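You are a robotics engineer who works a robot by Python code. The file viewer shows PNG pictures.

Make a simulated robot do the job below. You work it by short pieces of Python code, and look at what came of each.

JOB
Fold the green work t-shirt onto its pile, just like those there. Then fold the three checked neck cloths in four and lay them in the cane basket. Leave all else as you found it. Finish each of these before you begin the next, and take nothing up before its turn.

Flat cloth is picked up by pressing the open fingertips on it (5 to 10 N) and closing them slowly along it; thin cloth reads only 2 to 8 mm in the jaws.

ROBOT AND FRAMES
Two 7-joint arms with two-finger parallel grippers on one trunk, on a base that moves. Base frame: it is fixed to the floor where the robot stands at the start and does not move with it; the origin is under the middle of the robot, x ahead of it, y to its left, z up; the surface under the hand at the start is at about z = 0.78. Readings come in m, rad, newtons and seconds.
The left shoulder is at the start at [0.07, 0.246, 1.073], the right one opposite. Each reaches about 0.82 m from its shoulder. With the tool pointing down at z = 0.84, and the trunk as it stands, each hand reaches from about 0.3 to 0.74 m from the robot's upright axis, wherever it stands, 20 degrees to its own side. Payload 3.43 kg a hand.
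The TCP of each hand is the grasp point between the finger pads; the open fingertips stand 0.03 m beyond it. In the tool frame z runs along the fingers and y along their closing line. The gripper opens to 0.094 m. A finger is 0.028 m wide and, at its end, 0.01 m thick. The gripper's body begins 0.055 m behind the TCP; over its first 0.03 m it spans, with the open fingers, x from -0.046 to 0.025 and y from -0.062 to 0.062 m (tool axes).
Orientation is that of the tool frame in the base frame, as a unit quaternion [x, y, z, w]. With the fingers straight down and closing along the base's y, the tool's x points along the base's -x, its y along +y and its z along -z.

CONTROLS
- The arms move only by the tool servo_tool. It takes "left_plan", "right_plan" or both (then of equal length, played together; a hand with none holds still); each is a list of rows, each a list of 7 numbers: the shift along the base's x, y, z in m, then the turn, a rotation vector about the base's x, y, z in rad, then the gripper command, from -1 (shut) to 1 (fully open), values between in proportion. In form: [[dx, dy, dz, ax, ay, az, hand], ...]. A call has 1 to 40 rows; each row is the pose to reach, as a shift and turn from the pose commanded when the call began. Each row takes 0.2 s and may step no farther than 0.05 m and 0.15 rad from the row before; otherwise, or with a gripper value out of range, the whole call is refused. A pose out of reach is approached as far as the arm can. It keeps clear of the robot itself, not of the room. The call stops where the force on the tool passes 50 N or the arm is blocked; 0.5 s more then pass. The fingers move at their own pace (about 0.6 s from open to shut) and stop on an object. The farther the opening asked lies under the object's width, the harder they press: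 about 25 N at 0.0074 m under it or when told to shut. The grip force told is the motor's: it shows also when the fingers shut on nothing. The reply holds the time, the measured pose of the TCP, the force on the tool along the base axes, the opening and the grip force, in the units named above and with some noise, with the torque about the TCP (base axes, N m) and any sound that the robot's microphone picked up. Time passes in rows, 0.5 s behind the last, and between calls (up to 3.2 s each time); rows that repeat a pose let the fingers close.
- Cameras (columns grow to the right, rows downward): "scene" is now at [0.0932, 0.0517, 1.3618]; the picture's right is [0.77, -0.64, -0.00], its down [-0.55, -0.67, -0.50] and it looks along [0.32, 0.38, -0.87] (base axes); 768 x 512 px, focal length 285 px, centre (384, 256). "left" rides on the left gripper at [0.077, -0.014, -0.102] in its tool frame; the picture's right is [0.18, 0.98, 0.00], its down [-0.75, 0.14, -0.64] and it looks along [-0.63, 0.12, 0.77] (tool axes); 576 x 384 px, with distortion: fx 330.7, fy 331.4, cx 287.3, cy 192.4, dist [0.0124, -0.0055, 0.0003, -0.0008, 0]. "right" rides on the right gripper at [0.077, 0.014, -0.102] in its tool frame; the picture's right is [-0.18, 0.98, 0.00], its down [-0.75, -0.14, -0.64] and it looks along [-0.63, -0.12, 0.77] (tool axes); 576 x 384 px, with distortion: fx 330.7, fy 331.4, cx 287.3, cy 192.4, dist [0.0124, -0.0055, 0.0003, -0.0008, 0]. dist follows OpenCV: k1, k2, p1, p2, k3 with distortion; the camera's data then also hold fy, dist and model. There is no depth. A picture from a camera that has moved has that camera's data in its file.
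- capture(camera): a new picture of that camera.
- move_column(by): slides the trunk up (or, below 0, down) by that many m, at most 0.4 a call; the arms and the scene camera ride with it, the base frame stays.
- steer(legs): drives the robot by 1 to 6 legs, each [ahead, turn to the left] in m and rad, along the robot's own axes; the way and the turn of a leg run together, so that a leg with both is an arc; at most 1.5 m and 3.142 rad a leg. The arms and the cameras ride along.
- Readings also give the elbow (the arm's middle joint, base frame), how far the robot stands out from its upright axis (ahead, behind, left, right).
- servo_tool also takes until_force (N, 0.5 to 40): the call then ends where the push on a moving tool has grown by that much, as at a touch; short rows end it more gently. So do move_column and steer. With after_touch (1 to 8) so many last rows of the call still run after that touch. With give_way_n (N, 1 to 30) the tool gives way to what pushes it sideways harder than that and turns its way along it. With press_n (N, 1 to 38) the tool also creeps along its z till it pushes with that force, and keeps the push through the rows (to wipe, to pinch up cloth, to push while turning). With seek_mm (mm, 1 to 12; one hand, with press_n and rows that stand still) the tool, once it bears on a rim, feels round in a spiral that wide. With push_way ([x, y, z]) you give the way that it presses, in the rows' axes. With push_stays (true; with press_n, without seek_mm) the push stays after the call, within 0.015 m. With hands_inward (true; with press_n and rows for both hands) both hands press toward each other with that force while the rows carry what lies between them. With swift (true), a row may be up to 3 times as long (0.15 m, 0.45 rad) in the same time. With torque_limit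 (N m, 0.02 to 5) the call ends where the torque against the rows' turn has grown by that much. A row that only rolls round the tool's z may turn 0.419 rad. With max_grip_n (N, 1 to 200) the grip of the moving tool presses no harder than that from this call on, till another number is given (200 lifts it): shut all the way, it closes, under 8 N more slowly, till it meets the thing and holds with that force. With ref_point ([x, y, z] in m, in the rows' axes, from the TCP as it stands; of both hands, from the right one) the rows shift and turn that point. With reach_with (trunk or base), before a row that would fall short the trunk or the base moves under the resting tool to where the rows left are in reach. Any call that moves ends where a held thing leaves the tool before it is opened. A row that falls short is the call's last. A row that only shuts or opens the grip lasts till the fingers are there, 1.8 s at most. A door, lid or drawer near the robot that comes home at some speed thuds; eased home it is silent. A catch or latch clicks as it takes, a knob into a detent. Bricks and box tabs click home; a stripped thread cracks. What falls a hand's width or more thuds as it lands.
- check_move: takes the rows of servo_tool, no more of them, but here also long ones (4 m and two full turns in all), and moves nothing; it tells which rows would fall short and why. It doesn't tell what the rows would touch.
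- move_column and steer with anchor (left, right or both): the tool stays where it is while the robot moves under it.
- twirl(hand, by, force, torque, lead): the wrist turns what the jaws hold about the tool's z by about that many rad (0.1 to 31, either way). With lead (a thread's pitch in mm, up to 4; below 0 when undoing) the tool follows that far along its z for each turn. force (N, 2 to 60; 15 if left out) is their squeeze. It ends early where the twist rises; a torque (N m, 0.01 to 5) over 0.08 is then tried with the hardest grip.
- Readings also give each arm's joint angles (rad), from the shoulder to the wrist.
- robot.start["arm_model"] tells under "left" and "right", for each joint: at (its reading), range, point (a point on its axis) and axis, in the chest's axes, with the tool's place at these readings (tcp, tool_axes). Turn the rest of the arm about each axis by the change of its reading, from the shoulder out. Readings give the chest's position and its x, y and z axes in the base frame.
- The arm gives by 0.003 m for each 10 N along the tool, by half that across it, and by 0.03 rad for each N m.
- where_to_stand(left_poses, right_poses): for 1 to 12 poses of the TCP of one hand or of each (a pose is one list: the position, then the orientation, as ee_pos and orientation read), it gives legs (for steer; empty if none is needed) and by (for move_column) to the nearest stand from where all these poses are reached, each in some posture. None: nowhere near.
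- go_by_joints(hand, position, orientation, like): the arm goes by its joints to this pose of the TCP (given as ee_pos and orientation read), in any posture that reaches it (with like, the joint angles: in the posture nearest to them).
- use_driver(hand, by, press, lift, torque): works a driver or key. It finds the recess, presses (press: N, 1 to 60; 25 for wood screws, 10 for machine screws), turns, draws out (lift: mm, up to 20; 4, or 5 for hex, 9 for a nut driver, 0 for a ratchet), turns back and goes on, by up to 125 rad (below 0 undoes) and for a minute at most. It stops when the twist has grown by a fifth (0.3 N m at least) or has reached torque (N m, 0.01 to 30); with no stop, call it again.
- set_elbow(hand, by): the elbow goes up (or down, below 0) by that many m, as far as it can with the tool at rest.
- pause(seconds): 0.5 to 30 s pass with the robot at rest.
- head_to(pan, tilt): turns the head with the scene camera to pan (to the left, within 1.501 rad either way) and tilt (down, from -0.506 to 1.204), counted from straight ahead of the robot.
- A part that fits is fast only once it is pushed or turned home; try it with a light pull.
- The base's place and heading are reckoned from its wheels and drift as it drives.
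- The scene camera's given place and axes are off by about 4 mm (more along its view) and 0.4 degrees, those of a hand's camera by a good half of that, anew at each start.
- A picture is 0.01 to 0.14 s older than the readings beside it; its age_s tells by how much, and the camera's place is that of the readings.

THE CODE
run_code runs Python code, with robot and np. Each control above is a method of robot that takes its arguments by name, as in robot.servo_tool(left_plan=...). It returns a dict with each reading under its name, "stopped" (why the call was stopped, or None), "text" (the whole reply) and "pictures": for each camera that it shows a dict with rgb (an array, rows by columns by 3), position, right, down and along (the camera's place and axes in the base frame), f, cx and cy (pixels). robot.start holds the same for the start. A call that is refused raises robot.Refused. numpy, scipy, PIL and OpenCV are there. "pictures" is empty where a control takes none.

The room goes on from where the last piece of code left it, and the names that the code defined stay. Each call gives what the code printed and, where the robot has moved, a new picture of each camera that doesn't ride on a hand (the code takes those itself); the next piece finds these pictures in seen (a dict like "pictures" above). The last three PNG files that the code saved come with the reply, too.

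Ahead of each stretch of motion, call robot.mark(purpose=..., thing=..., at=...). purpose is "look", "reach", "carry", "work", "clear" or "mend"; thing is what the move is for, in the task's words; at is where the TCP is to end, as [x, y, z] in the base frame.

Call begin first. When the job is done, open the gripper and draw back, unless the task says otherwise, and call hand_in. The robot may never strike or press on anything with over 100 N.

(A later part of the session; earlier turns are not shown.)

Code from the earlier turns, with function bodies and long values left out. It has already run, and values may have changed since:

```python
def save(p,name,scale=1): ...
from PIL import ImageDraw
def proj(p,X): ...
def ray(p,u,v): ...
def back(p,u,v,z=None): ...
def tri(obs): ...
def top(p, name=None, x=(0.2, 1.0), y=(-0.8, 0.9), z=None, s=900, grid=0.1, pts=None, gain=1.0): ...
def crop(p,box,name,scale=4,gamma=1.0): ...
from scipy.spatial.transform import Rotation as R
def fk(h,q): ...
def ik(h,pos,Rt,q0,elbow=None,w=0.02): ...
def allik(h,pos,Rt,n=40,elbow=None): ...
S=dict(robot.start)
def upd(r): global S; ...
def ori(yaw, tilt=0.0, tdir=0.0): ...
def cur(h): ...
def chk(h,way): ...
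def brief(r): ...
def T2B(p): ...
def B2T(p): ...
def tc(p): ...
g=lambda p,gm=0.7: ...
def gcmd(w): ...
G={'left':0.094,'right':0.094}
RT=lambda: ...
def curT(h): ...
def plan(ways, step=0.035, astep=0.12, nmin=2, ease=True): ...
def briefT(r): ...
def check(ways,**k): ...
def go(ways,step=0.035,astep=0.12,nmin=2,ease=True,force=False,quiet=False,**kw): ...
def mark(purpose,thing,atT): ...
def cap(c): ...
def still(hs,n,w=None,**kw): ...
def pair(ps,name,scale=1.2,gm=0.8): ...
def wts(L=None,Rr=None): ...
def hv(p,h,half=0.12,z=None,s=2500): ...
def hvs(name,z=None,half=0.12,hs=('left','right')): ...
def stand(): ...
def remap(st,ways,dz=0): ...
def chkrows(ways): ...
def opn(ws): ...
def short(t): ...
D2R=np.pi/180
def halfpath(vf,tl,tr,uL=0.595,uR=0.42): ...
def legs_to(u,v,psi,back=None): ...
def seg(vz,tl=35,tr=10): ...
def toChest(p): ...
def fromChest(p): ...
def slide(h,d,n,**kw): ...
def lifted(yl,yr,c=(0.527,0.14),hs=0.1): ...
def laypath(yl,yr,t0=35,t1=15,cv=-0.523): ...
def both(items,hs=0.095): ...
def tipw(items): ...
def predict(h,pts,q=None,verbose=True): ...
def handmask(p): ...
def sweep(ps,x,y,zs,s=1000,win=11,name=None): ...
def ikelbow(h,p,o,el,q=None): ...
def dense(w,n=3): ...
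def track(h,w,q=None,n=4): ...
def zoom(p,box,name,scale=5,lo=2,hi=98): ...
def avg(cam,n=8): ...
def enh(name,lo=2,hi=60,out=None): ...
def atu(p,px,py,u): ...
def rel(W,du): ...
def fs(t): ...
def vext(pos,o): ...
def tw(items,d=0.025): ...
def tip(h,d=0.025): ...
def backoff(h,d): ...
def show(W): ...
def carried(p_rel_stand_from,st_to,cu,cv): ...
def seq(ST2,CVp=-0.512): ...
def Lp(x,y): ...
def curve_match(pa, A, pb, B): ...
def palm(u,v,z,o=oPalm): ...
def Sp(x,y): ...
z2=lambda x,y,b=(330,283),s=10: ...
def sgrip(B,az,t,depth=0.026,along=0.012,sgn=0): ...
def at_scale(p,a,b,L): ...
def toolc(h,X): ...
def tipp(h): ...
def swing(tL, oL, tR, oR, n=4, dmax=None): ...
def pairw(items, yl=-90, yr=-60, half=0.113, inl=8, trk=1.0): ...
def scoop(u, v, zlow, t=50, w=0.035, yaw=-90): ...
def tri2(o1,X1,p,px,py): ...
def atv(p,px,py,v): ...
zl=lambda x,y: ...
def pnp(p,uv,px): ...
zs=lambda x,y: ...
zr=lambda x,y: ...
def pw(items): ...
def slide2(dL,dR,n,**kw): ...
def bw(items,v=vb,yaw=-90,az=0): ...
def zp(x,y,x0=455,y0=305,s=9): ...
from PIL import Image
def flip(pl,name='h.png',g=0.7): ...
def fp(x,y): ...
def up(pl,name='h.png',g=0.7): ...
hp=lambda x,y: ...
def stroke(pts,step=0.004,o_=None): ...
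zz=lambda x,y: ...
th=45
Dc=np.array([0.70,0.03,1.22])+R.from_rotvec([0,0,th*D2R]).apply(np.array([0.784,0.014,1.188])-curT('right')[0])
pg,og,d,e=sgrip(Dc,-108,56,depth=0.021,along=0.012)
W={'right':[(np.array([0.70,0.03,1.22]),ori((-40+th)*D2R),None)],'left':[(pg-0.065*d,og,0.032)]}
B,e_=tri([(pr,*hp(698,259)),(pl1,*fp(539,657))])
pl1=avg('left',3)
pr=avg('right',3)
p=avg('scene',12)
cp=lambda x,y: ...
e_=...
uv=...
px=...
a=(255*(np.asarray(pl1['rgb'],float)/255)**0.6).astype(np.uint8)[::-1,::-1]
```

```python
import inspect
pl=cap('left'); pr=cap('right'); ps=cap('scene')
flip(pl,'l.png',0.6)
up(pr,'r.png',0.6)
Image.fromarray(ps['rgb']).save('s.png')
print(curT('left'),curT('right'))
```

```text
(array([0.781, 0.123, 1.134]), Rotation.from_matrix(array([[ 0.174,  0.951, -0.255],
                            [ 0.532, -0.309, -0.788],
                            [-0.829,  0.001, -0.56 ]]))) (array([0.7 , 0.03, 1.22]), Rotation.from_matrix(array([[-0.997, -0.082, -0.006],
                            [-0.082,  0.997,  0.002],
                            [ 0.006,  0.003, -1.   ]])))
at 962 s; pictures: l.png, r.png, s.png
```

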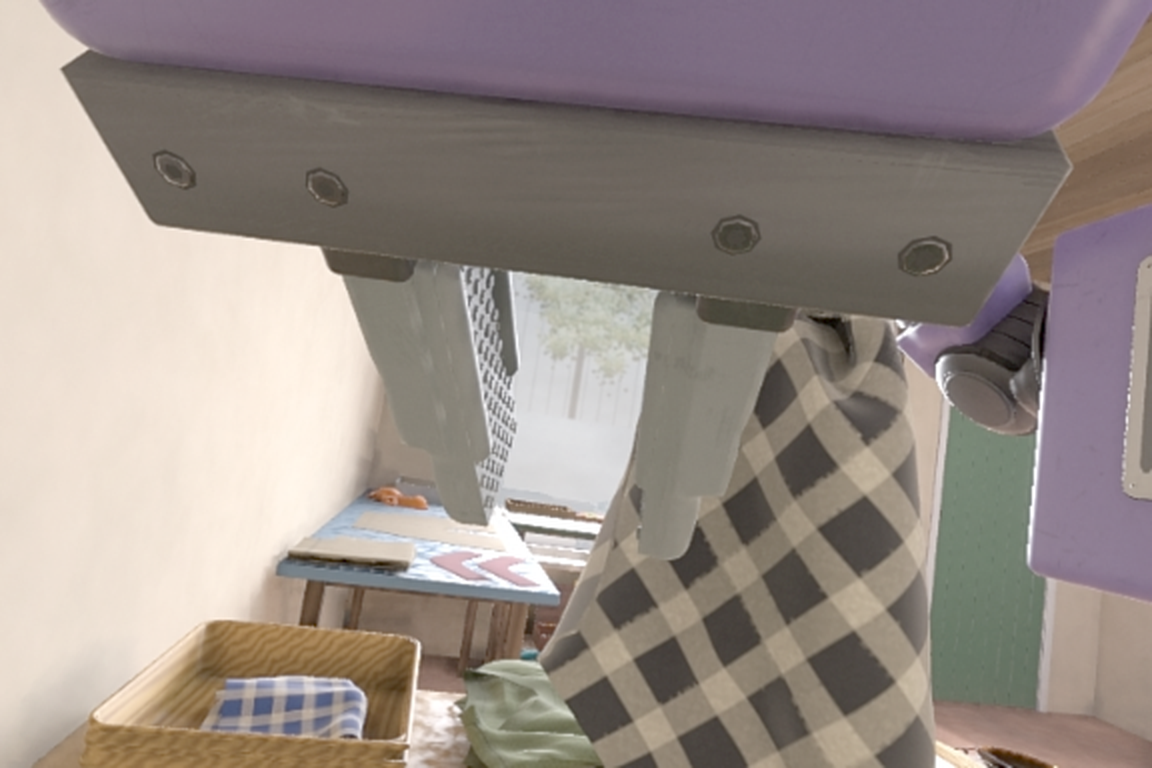

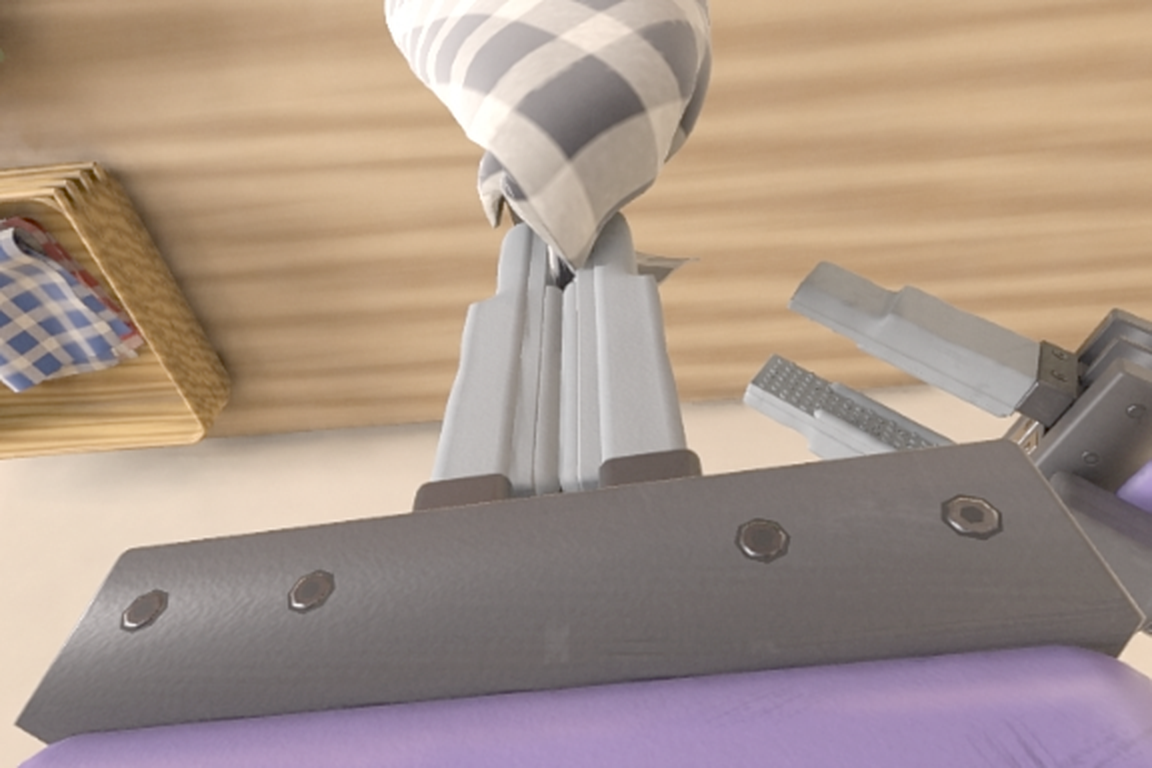

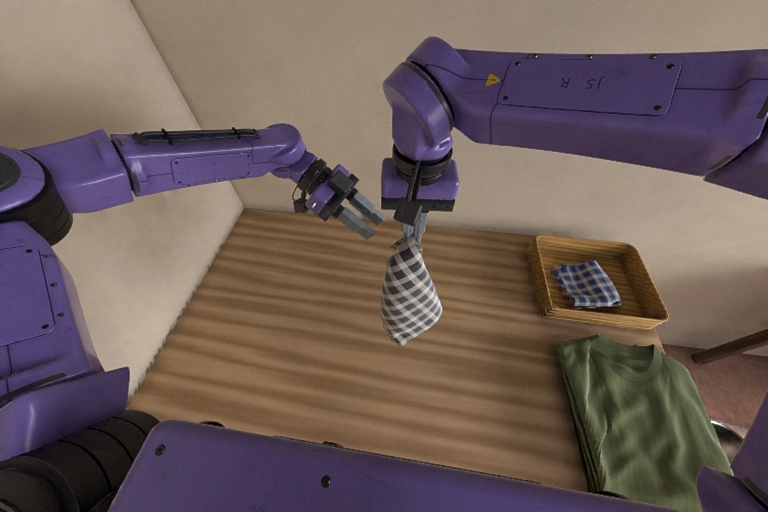

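```python
pl=avg('left',6); pr=avg('right',6)
B=np.array([0.761,0.075,1.080])
a=(255*(np.asarray(pl['rgb'],float)/255)**0.7).astype(np.uint8)[::-1,::-1]
x0,y0,x1,y1=230,220,400,384
im=Image.fromarray(np.ascontiguousarray(a[y0:y1,x0:x1])).resize(((x1-x0)*6,(y1-y0)*6),Image.BICUBIC); im.save('l.png')
a=(255*(np.asarray(pr['rgb'],float)/255)**1.0).astype(np.uint8)
x0,y0,x1,y1=290,90,420,190
im=Image.fromarray(np.ascontiguousarray(a[y0:y1,x0:x1])).resize(((x1-x0)*8,(y1-y0)*8),Image.BICUBIC); im.save('r.png')
print(proj(pl,B),proj(pr,B))
print(pl['position'],pr['position'])
```

```text
(array(286.079), array(69.013)) (array(348.282), array(128.282))
[0.806 0.25  1.127] [0.623 0.038 1.323]
at 962 s; pictures: l.png, r.png
```

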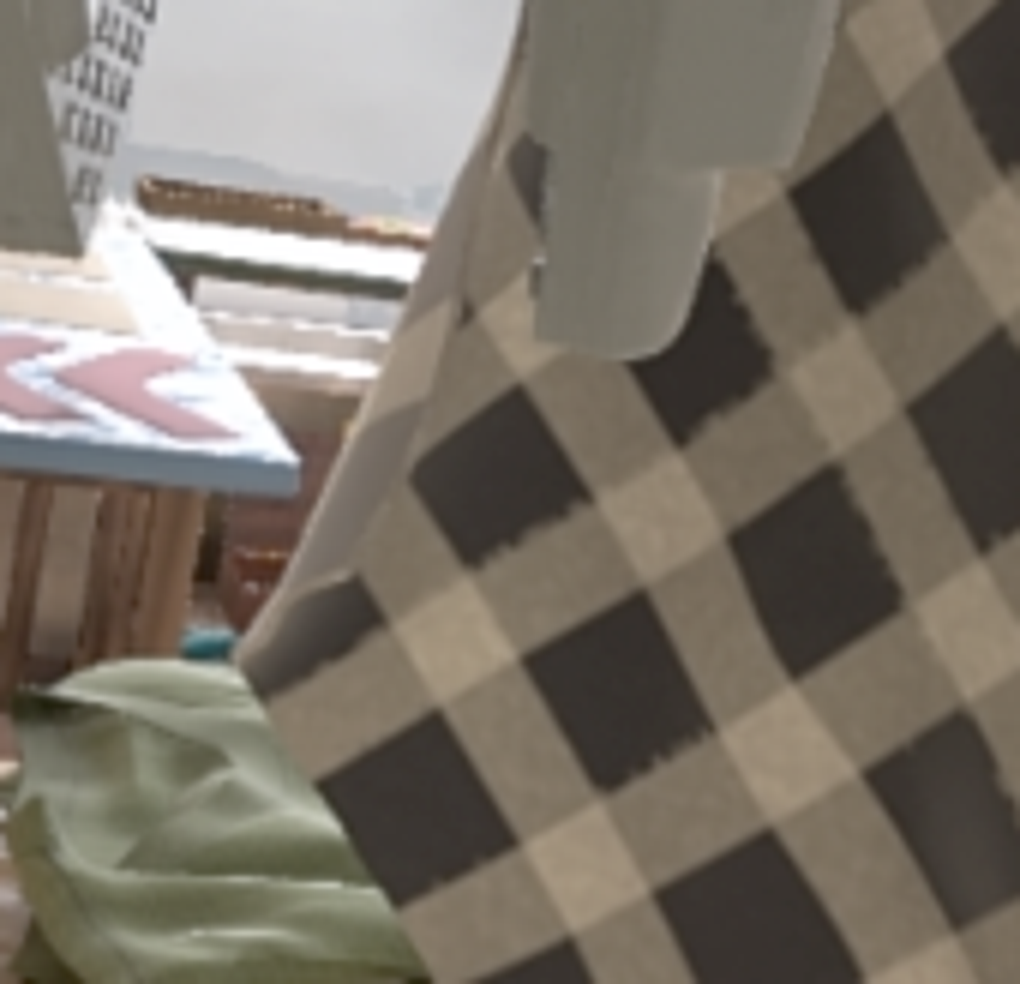

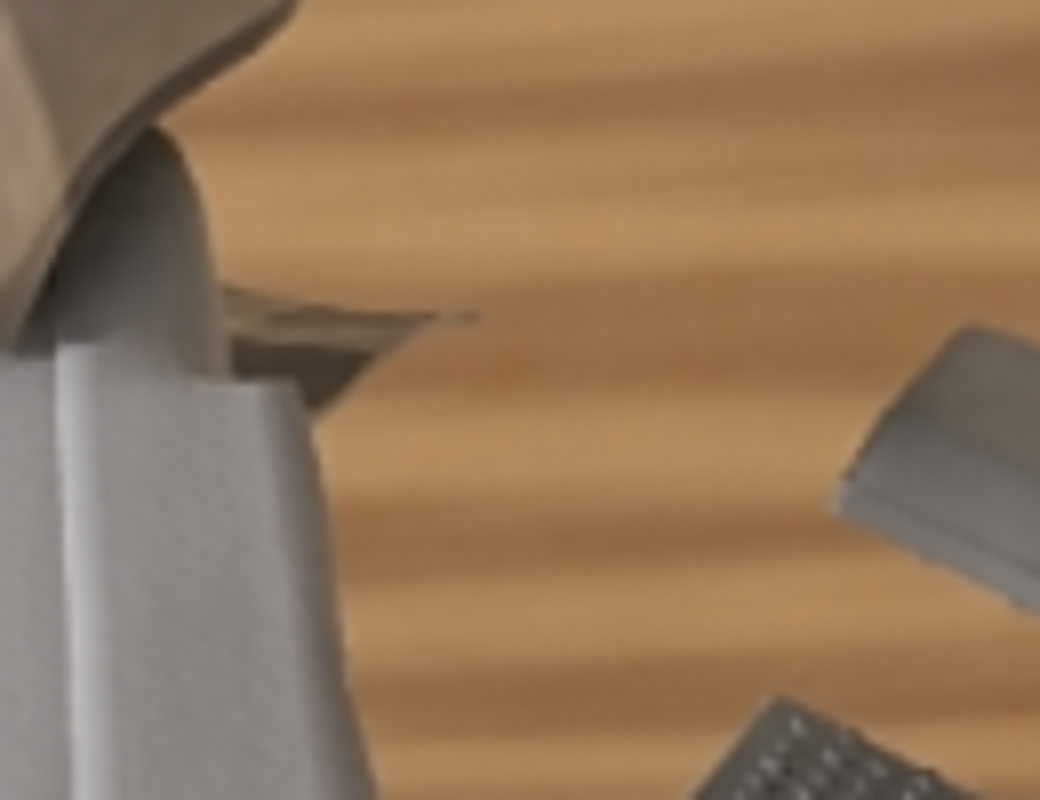

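```python
def Lz(x,y): return (575-(230+(x+0.5)/6-0.5),383-(220+(y+0.5)/6-0.5))
def Rz(x,y): return (290+(x+0.5)/8-0.5,90+(y+0.5)/8-0.5)
Bc,res=tri([(pl,*Lz(355,575)),(pr,*Rz(482,317))]);print(Bc,res)
def linedir(l1,l2,r1,r2):
    n1=np.cross(ray(pl,*Lz(*l1)),ray(pl,*Lz(*l2)));n2=np.cross(ray(pr,*Rz(*r1)),ray(pr,*Rz(*r2)))
    d=np.cross(n1,n2);return d/np.linalg.norm(d)
du=linedir((355,575),(460,310),(482,317),(225,285));du*=np.sign(du[2])
dl=linedir((355,575),(235,660),(440,320),(315,420));dl*=-np.sign(dl[2])
print(du,dl,np.degrees(np.arccos(du@dl)))
n=np.cross(du,dl);n/=np.linalg.norm(n);print('normal',n)
du2=linedir((355,575),(460,310),(440,320),(315,420));du2*=np.sign(du2[2])
dl2=linedir((355,575),(235,660),(482,317),(225,285));dl2*=-np.sign(dl2[2])
print(du2,dl2,np.degrees(np.arccos(du2@dl2)))
for az,t in [(-100,56),(-90,56),(-85,60),(-80,60)]:
    pg,og,d,e=sgrip(Bc,az,t,depth=0.021,along=0.012)
    print(az,t,pg,'du',og.inv().apply(du).round(2),'dl',og.inv().apply(dl).round(2),'B',og.inv().apply(Bc-pg).round(4))
```

```text
[0.762 0.076 1.08 ] [0.00036942562729368514, 0.0003694256272937807]
[-0.362 -0.893  0.269] [ 0.674 -0.249 -0.696] 102.04184749962042
normal [ 0.704 -0.072  0.707]
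[-0.333 -0.331  0.883] [ 0.029 -0.886 -0.462] 97.12535970860168
-100 56 [0.762 0.077 1.095] du [-0.75 -0.2   0.63] dl [0.51 0.71 0.5 ] B [0.012 0.    0.009]
-90 56 [0.762 0.077 1.095] du [-0.72 -0.36  0.59] dl [0.44 0.67 0.6 ] B [0.012 0.    0.009]
-85 60 [0.762 0.078 1.095] du [-0.66 -0.44  0.61] dl [0.45 0.65 0.61] B [0.012 0.    0.009]
-80 60 [0.761 0.078 1.095] du [-0.64 -0.51  0.57] dl [0.42 0.62 0.66] B [0.012 0.    0.009]
at 962 s; pictures: none, as the robot has not moved
```

```python
Bg=np.array([0.758,0.076,1.080])
pg,og,d,e=sgrip(Bg,-98,60,depth=0.021,along=0.012)
mark('reach','black checked neck cloth',pg)
W={'left':[(pg-0.036*d,og,0.032),(pg,og,0.032)]}
print(check(W,step=0.014))
r=go(W,step=0.014)
pl=avg('left',3); pr=avg('right',3)
flip(pl,'l.png',0.7); up(pr,'r.png',0.9)
```

```text
7 rows: every row is in reach
t 963.7 stopped None
  left [0.7587, 0.0778, 1.095] yaw -98 z [-0.12, -0.86, -0.5] F [-2.3, -1.3, 1.3] w 0.0322 gf 0.1 q [2.0, 0.78, 0.85, 1.8, 0.16, -0.86, -1.46] el [0.57, 0.46, 1.32]
  right [0.7, 0.0301, 1.2198] yaw 5 z [-0.01, 0.0, -1.0] F [0.2, 0.2, 0.4] w 0.0041 gf 13.3 q [2.31, 0.26, 1.22, 1.67, 1.76, 1.7, -2.54] el [0.56, -0.27, 1.44]
  base [0.277, 0.027] -0.021 chestz 1.2556 out [0.55, 0.27, 0.51, 0.36]
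  > left joints allow a turn about the tool's z of: [2.443, -5.061]
at 964 s; pictures: scene, l.png, r.png
```

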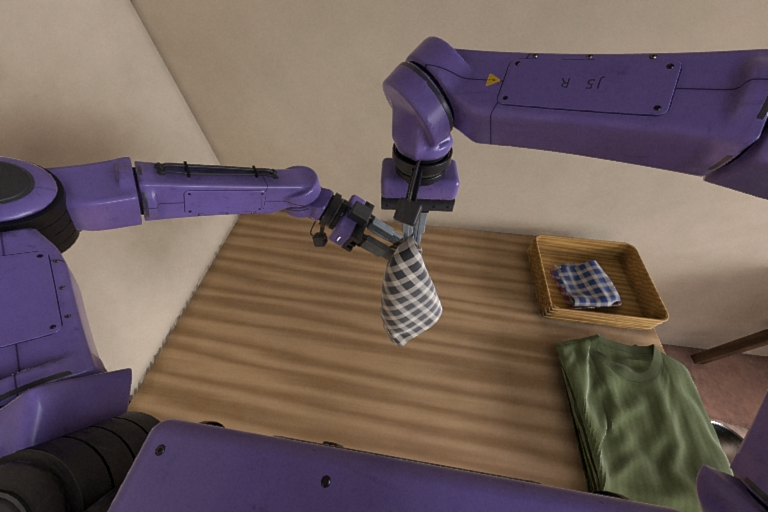

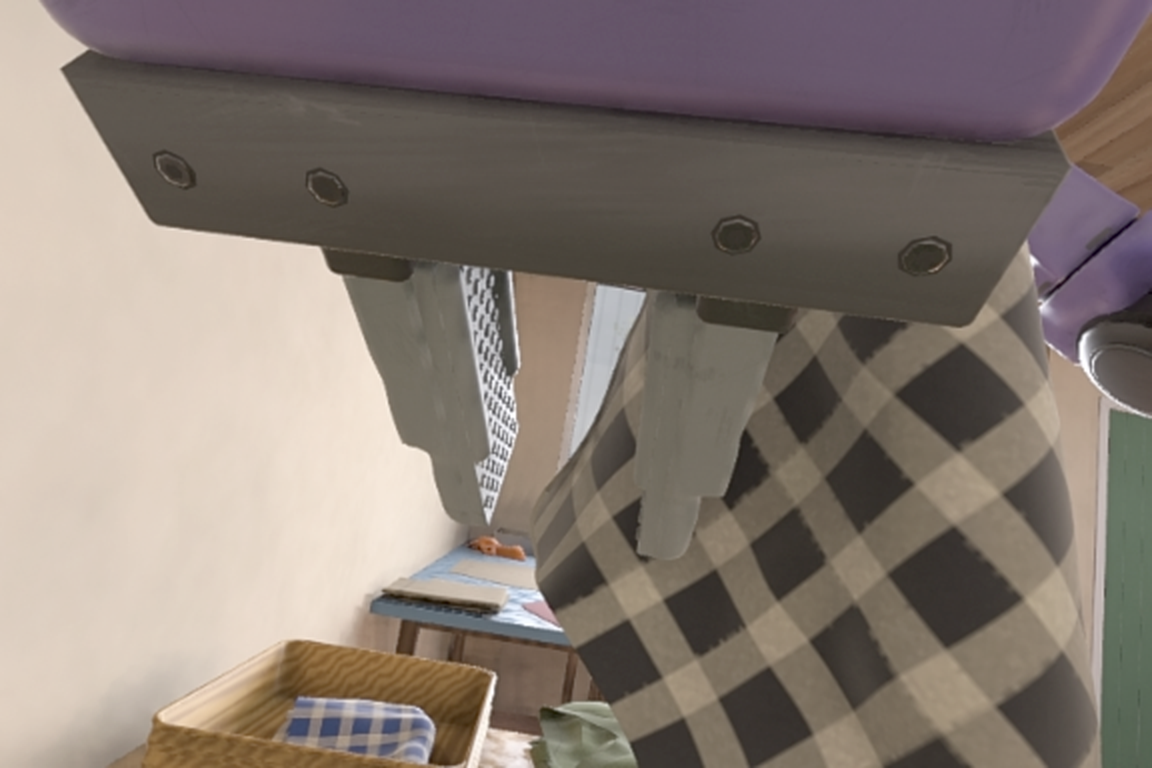

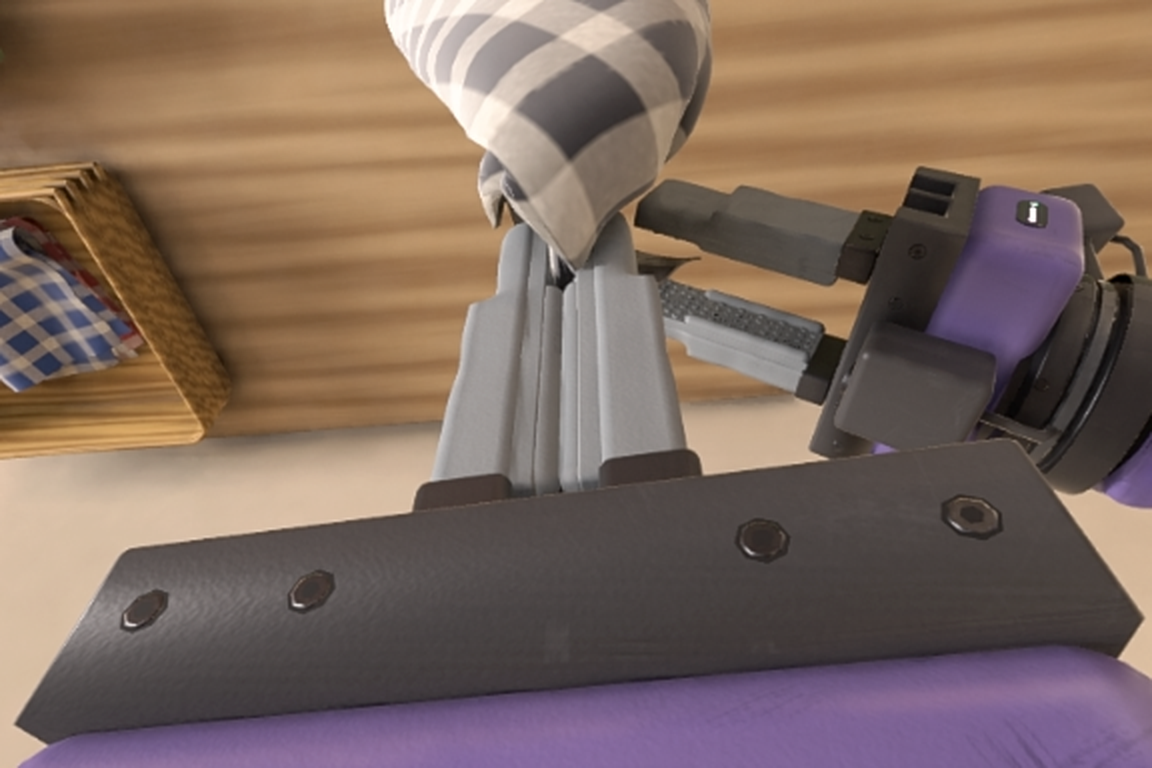

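```python
pl=avg('left',6); pr=avg('right',6)
a=(255*(np.asarray(pl['rgb'],float)/255)**0.7).astype(np.uint8)[::-1,::-1]
x0,y0,x1,y1=220,170,390,340
im=Image.fromarray(np.ascontiguousarray(a[y0:y1,x0:x1])).resize(((x1-x0)*6,(y1-y0)*6),Image.BICUBIC)
D=ImageDraw.Draw(im)
u,v=proj(pl,Bc);X=((575-u)-x0+0.5)*6;Y=((383-v)-y0+0.5)*6;D.ellipse([X-5,Y-5,X+5,Y+5],outline=(255,0,0));print(X,Y)
im.save('l.png')
a=(255*(np.asarray(pr['rgb'],float)/255)**0.8).astype(np.uint8)
x0,y0,x1,y1=290,80,420,190
im=Image.fromarray(np.ascontiguousarray(a[y0:y1,x0:x1])).resize(((x1-x0)*8,(y1-y0)*8),Image.BICUBIC); im.save('r.png')
```

```text
318.85344807623665 437.5107598579163
at 964 s; pictures: l.png, r.png
```

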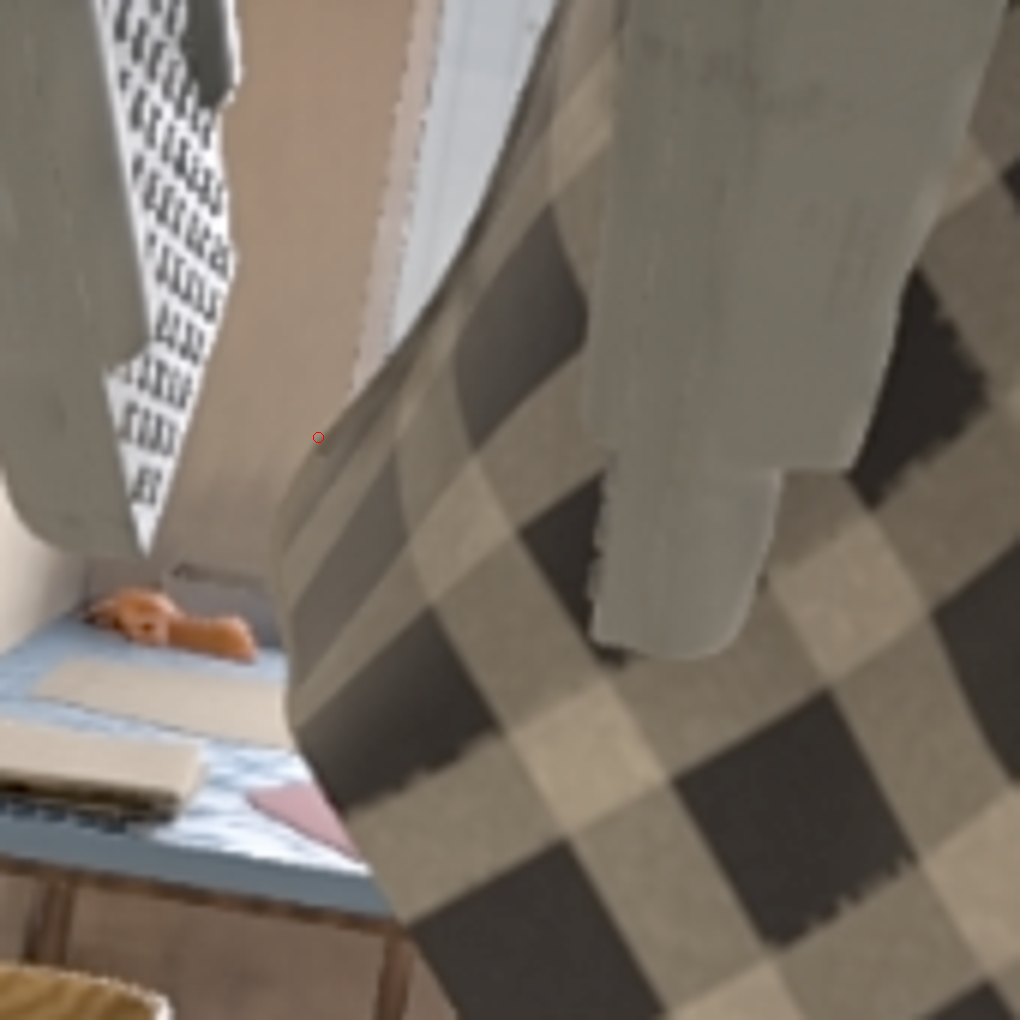

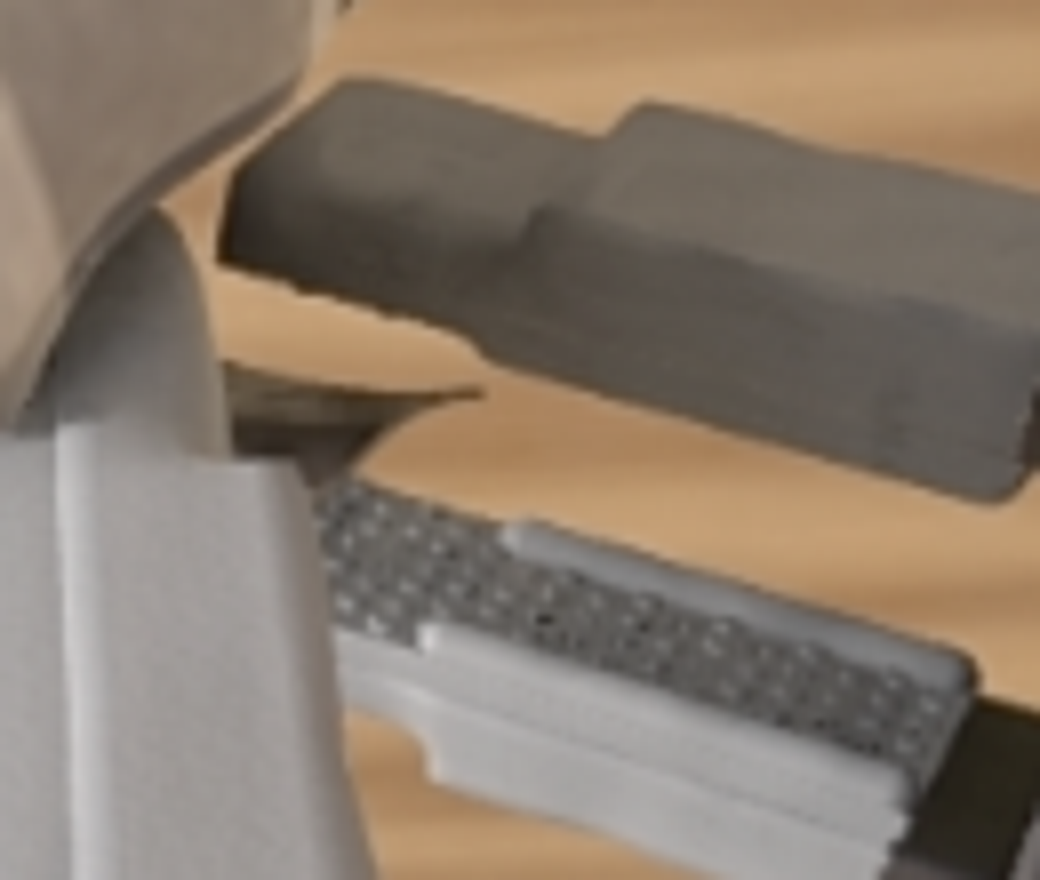

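```python
print(toolc('left',tri([(pl,575-(220+330/6-0.5),383-(170+455/6-0.5)),(pr,290+482/8-0.5,80+394/8-0.5)])[0]))
mark('reach','black checked neck cloth',curT('left')[0])
r=robot.servo_tool(left_plan=[[0,0,0,0,0,0,gcmd(0.014)],[0,0,0,0,0,0,gcmd(0.009)],[0,0,0,0,0,0,gcmd(0.004)],[0,0,0,0,0,0,-1],[0,0,0,0,0,0,-1]],max_grip_n=12);G['left']=0.0;upd(r);briefT(r)
pl=avg('left',3); pr=avg('right',3)
flip(pl,'l.png',0.7); up(pr,'r.png',0.9)
```

```text
[0.013 0.003 0.009]
t 965.8 stopped None
  left [0.7583, 0.0776, 1.0951] yaw -98 z [-0.12, -0.86, -0.5] F [-2.9, -1.0, 0.9] w 0.0019 gf 13.3 q [2.0, 0.78, 0.85, 1.8, 0.16, -0.86, -1.46] el [0.56, 0.46, 1.32]
  right [0.6999, 0.0301, 1.2199] yaw 5 z [-0.01, 0.0, -1.0] F [0.7, 0.4, 0.3] w 0.0041 gf 12.9 q [2.31, 0.26, 1.22, 1.67, 1.76, 1.7, -2.54] el [0.56, -0.27, 1.44]
  base [0.277, 0.027] -0.021 chestz 1.2556 out [0.55, 0.27, 0.51, 0.36]
  > left joints allow a turn about the tool's z of: [2.443, -5.061]
at 966 s; pictures: scene, l.png, r.png
```

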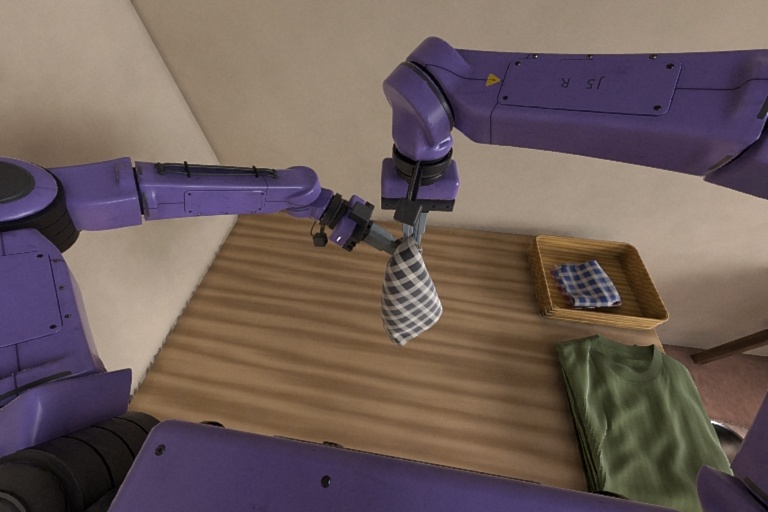

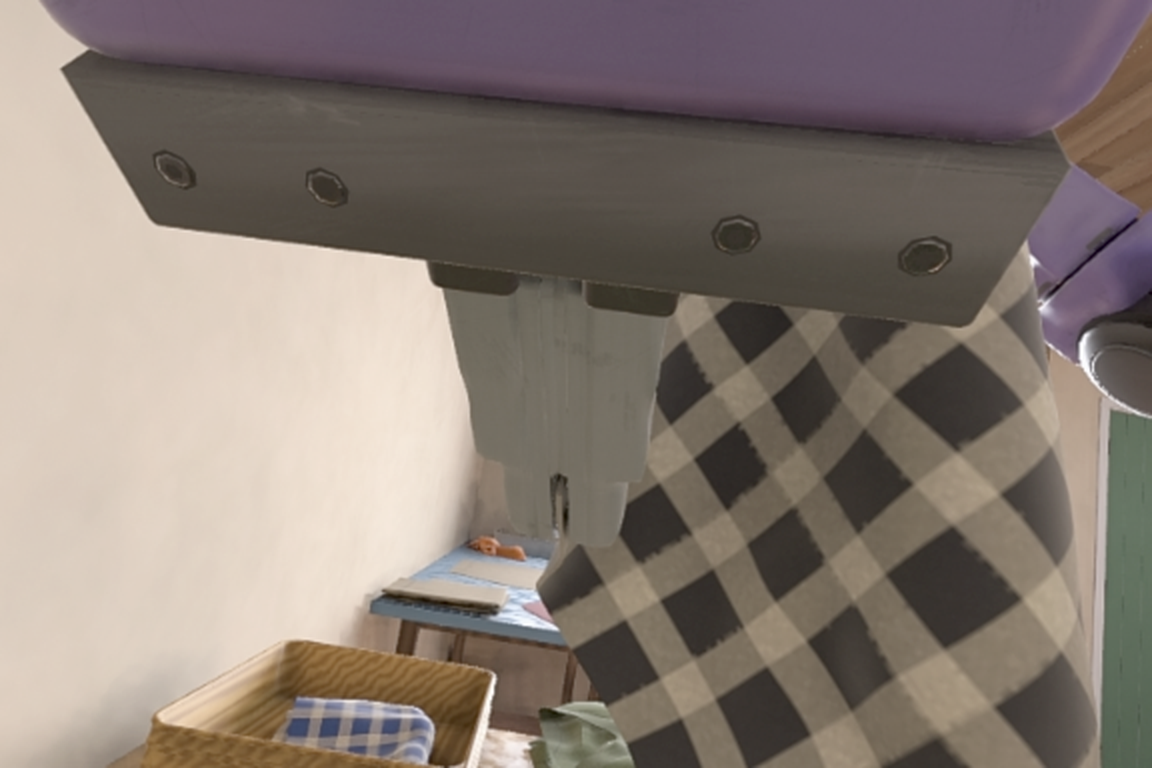

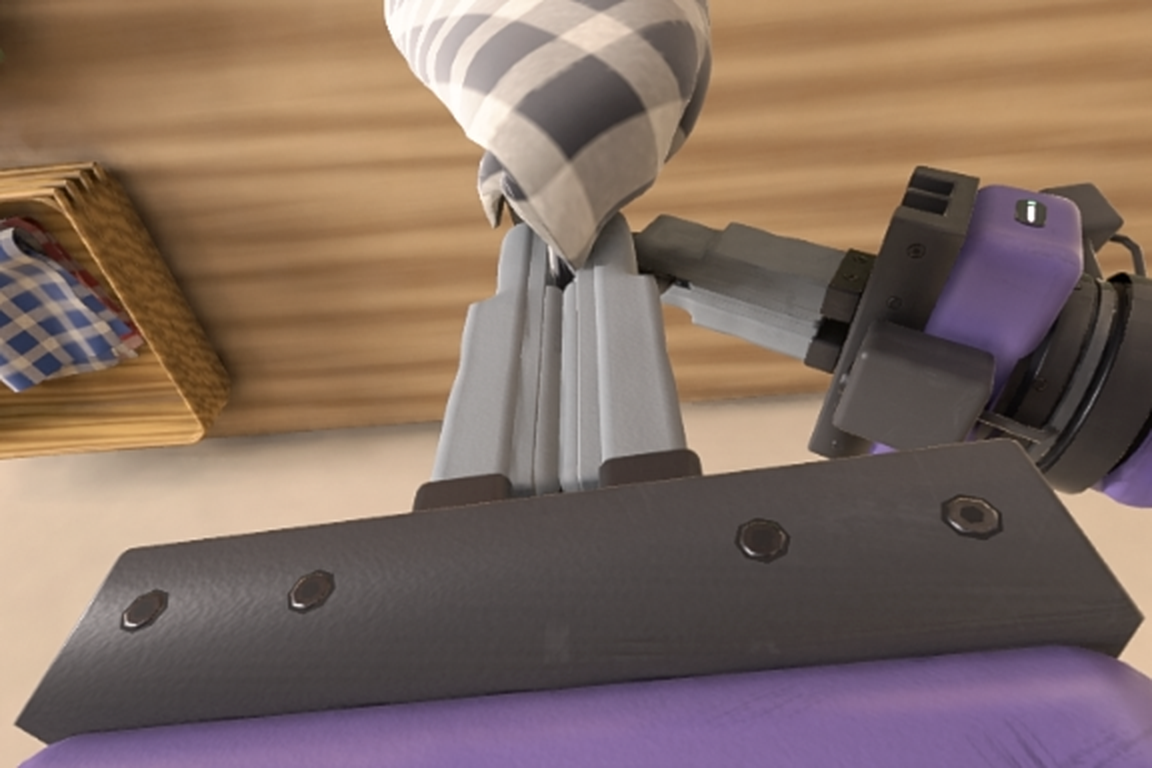

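```python
print(tipp('left'),tipp('right'),np.linalg.norm(tipp('left')-tipp('right')))
WL=tw([((0.735,0.068,1.13),ori(-99*D2R,46*D2R,-99*D2R),None),((0.715,0.075,1.175),ori(-100*D2R,25*D2R,-100*D2R),None),((0.71,0.075,1.19),ori(-100*D2R,8*D2R,-100*D2R),None),
       ((0.71,0.075,1.19),ori(-100*D2R,5*D2R,-100*D2R),None),((0.71,0.075,1.19),ori(-100*D2R,5*D2R,-100*D2R),None)],0.03)
WR=tw([((0.70,-0.035,1.175),ori(-25*D2R,15*D2R,90*D2R),None),((0.70,-0.038,1.14),ori(-58*D2R,33*D2R,90*D2R),None),((0.705,-0.008,1.10),ori(-84*D2R,50*D2R,90*D2R),None),
       ((0.708,-0.006,1.095),ori(-87*D2R,56*D2R,90*D2R),0.045),((0.74,-0.08,1.04),ori(-90*D2R,78*D2R,90*D2R),0.04)],0.03)
W={'left':WL,'right':WR}
print(check(W,step=0.02))
print(track('right',[curT('right')]+[(np.array(p),o) for p,o,w in WR]))
print(track('left',[curT('left')]+[(np.array(p),o) for p,o,w in WL]))
```

```text
[0.755 0.052 1.08 ] [0.7  0.03 1.19] 0.12461092726981092
24 rows: every row is in reach
[ 0.7  -0.04  1.2 ] [ 2.28  0.67  1.19  1.94  1.8   1.47 -2.04] 0.0 el [ 0.53 -0.38  1.4 ]
[ 0.7  -0.05  1.17] [ 2.13  0.91  1.17  2.07  1.91  1.14 -1.5 ] 0.0 el [ 0.51 -0.44  1.35]
[ 0.7  -0.03  1.12] [ 1.9   0.97  1.17  2.09  2.11  0.79 -1.19] 0.0 el [ 0.52 -0.45  1.3 ]
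[ 0.71 -0.03  1.11] [ 1.79  1.01  1.22  2.08  2.22  0.74 -1.27] 0.0 el [ 0.51 -0.45  1.28]
[ 0.74 -0.11  1.05] [ 1.29  1.12  1.43  1.79  2.69  1.   -2.13] 0.0 el [ 0.48 -0.47  1.21]
[ 1.288  1.12   1.433  1.785  2.689  0.997 -2.125]
[0.74 0.09 1.15] [ 2.36  0.71  0.7   1.9   0.05 -0.93 -1.16] 0.0 el [0.53 0.44 1.4 ]
[0.72 0.09 1.2 ] [ 2.66  0.47  0.65  1.9   0.03 -1.12 -0.84] 0.0 el [0.5  0.38 1.48]
[0.71 0.08 1.22] [ 2.77  0.24  0.66  1.83  0.04 -1.3  -0.66] 0.0 el [0.48 0.32 1.51]
[0.71 0.08 1.22] [ 2.77  0.2   0.66  1.82  0.04 -1.33 -0.63] 0.0 el [0.48 0.31 1.51]
[0.71 0.08 1.22] [ 2.77  0.2   0.66  1.82  0.04 -1.33 -0.63] 0.0 el [0.48 0.31 1.51]
[ 2.774  0.2    0.661  1.817  0.043 -1.326 -0.629]
at 966 s; pictures: scene
```

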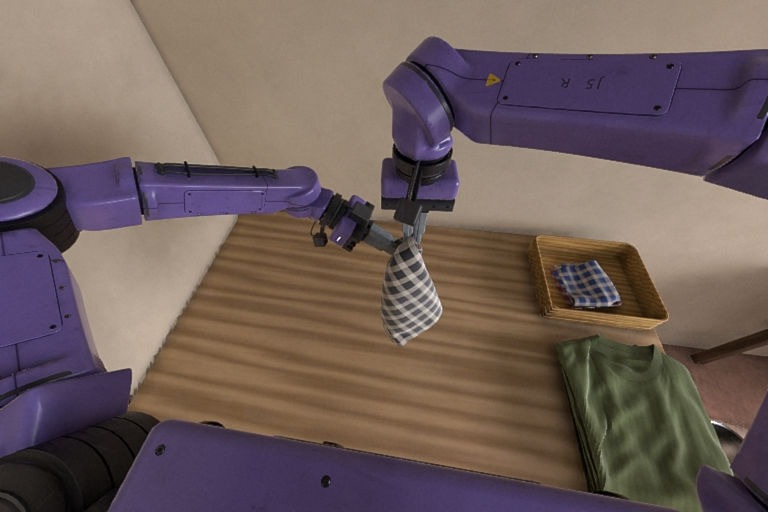

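```python
mark('carry','black checked neck cloth',WL[3][0])
W={'left':[WL[0],WL[1],WL[3]],'right':[WR[0],WR[1],WR[3][:2]+(None,)]}
r=go(W,step=0.02,quiet=True)
print(S['left']['opening'] if 'opening' in S['left'] else '')
mark('clear','black checked neck cloth',WR[4][0])
opn({'right':0.04})
r=go({'right':[WR[4]]},step=0.025)
pl=avg('left',1); pr=avg('right',1)
up(pl,'l.png',0.8); up(pr,'r.png',0.8)
```

```text
Traceback (most recent call last):
  File "code346", line 4, in <module>
    print(S['left']['opening'] if 'opening' in S['left'] else '')
                                               ~^^^^^^^^
KeyError: 'left'
at 970 s; pictures: scene
```

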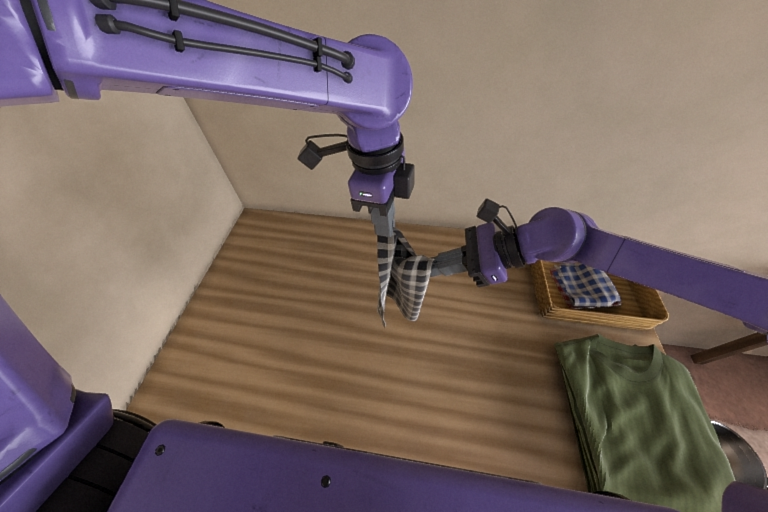

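```python
briefT(r)
mark('clear','black checked neck cloth',WR[4][0])
opn({'right':0.04})
r=go({'right':[WR[4]]},step=0.025)
pl=avg('left',1); pr=avg('right',1)
up(pl,'l.png',0.8); up(pr,'r.png',0.8)
```

```text
t 970.0 stopped None
  left [0.7104, 0.0769, 1.2181] yaw -100 z [-0.01, -0.08, -1.0] F [0.1, -2.3, -4.6] w 0.0022 gf 12.9 q [2.77, 0.2, 0.67, 1.82, 0.03, -1.32, -0.62] el [0.48, 0.31, 1.51]
  right [0.7076, -0.0316, 1.1126] yaw -84 z [-0.0, 0.83, -0.56] F [-1.2, 3.5, 4.7] w 0.0044 gf 13.2 q [1.78, 1.01, 1.23, 2.08, 2.2, 0.74, -1.27] el [0.51, -0.45, 1.28]
  base [0.277, 0.027] -0.021 chestz 1.2556 out [0.49, 0.27, 0.35, 0.55]
  > left joints allow a turn about the tool's z of: [3.84, -4.014]
  > right joints allow a turn about the tool's z of: [4.712, -1.745]
t 973.3 stopped None
  left [0.7106, 0.0771, 1.2198] yaw -100 z [-0.01, -0.09, -1.0] F [-0.1, 0.1, -0.1] w 0.0019 gf 12.9 q [2.77, 0.2, 0.67, 1.82, 0.03, -1.32, -0.63] el [0.48, 0.31, 1.51]
  right [0.7404, -0.109, 1.0451] yaw -89 z [-0.0, 0.98, -0.21] F [-1.8, 0.8, 0.8] w 0.0403 gf 0.0 q [1.27, 1.12, 1.45, 1.78, 2.67, 1.0, -2.13] el [0.48, -0.47, 1.2]
  base [0.277, 0.027] -0.021 chestz 1.2556 out [0.53, 0.27, 0.35, 0.56]
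  > right joints allow a turn about the tool's z of: [5.236, -1.047]
at 973 s; pictures: scene, l.png, r.png
```

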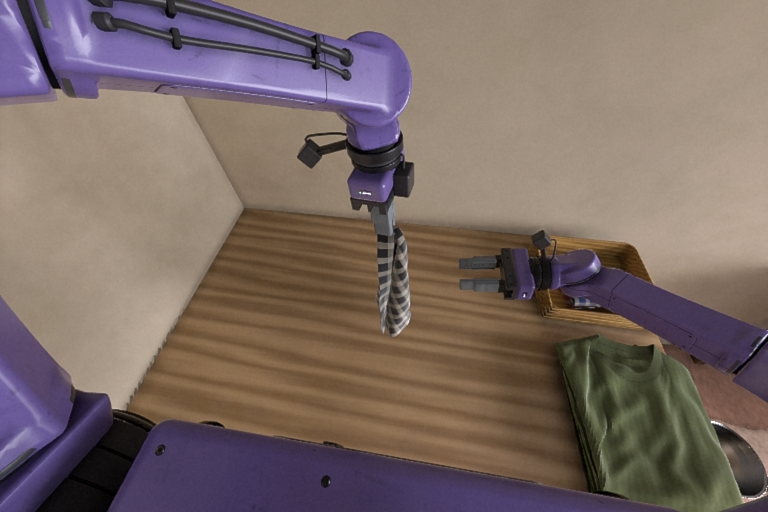

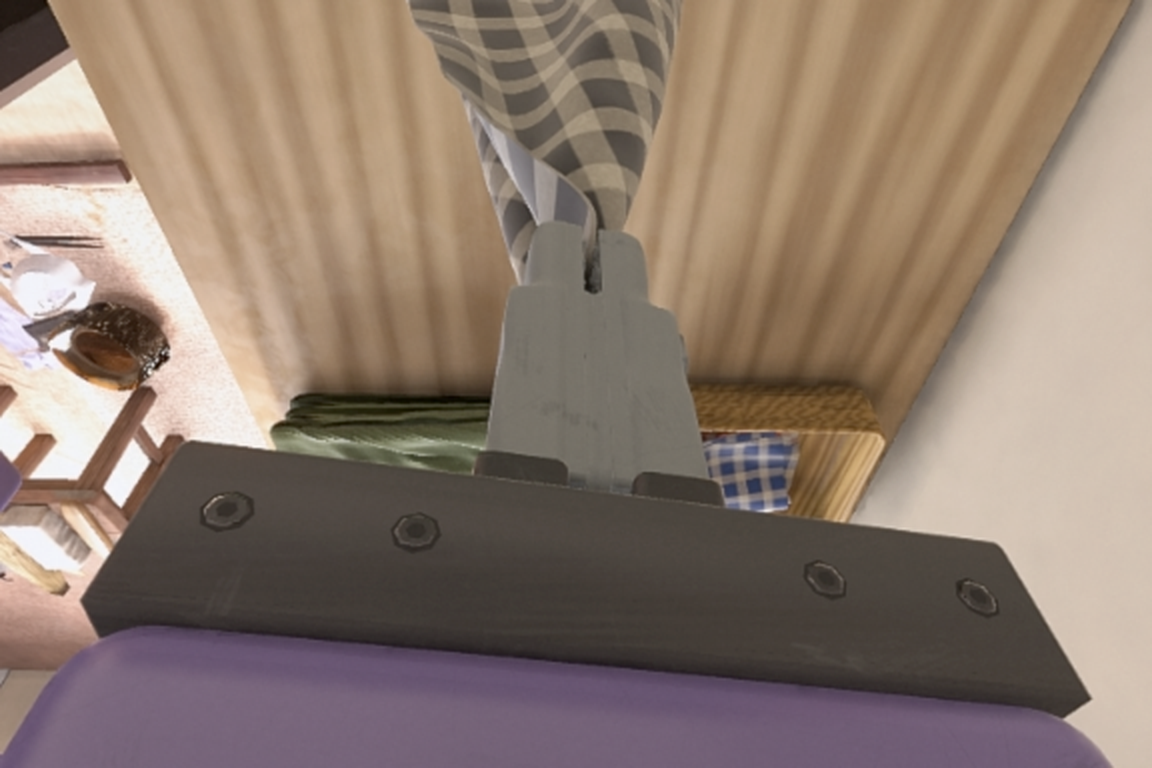

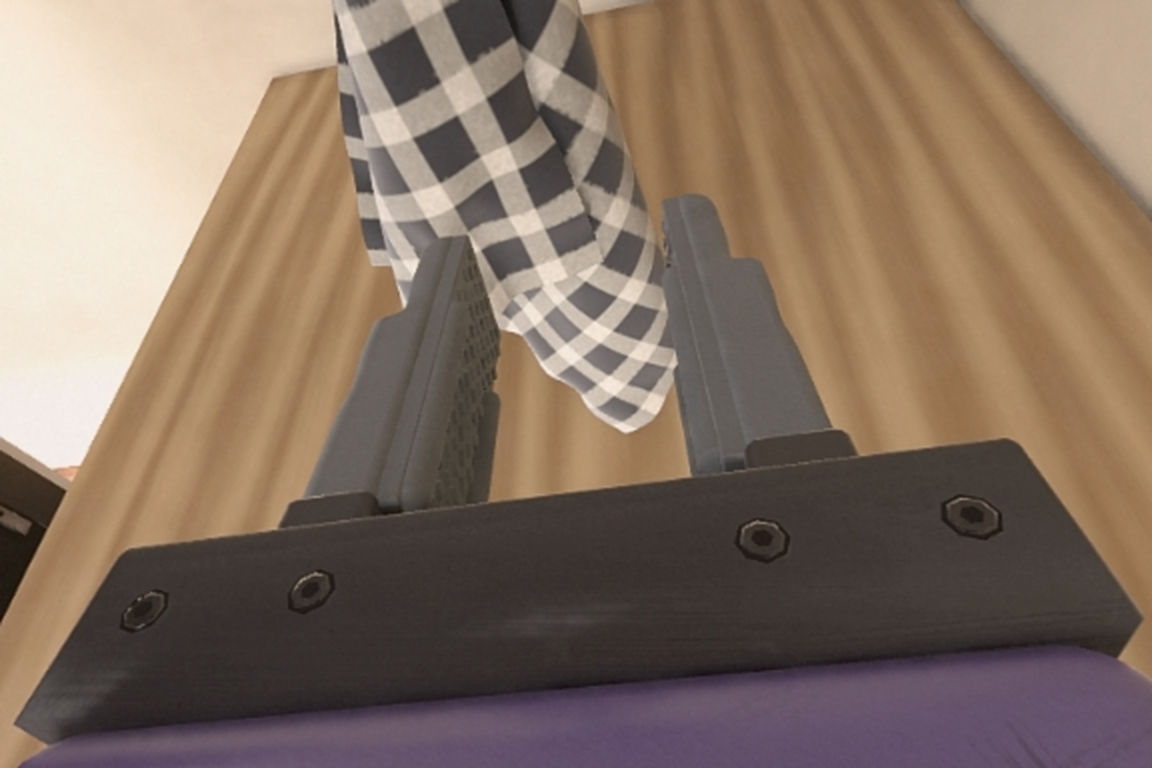

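```python
r=robot.pause(seconds=8);upd(r)
pl=avg('left',3); pr=avg('right',3); ps=avg('scene',6)
up(pl,'l.png',0.8); up(pr,'r.png',0.8); zoom(ps,(340,200,460,360),'s.png',6)
```

```text
at 985 s; pictures: scene, l.png, r.png, s.png
```

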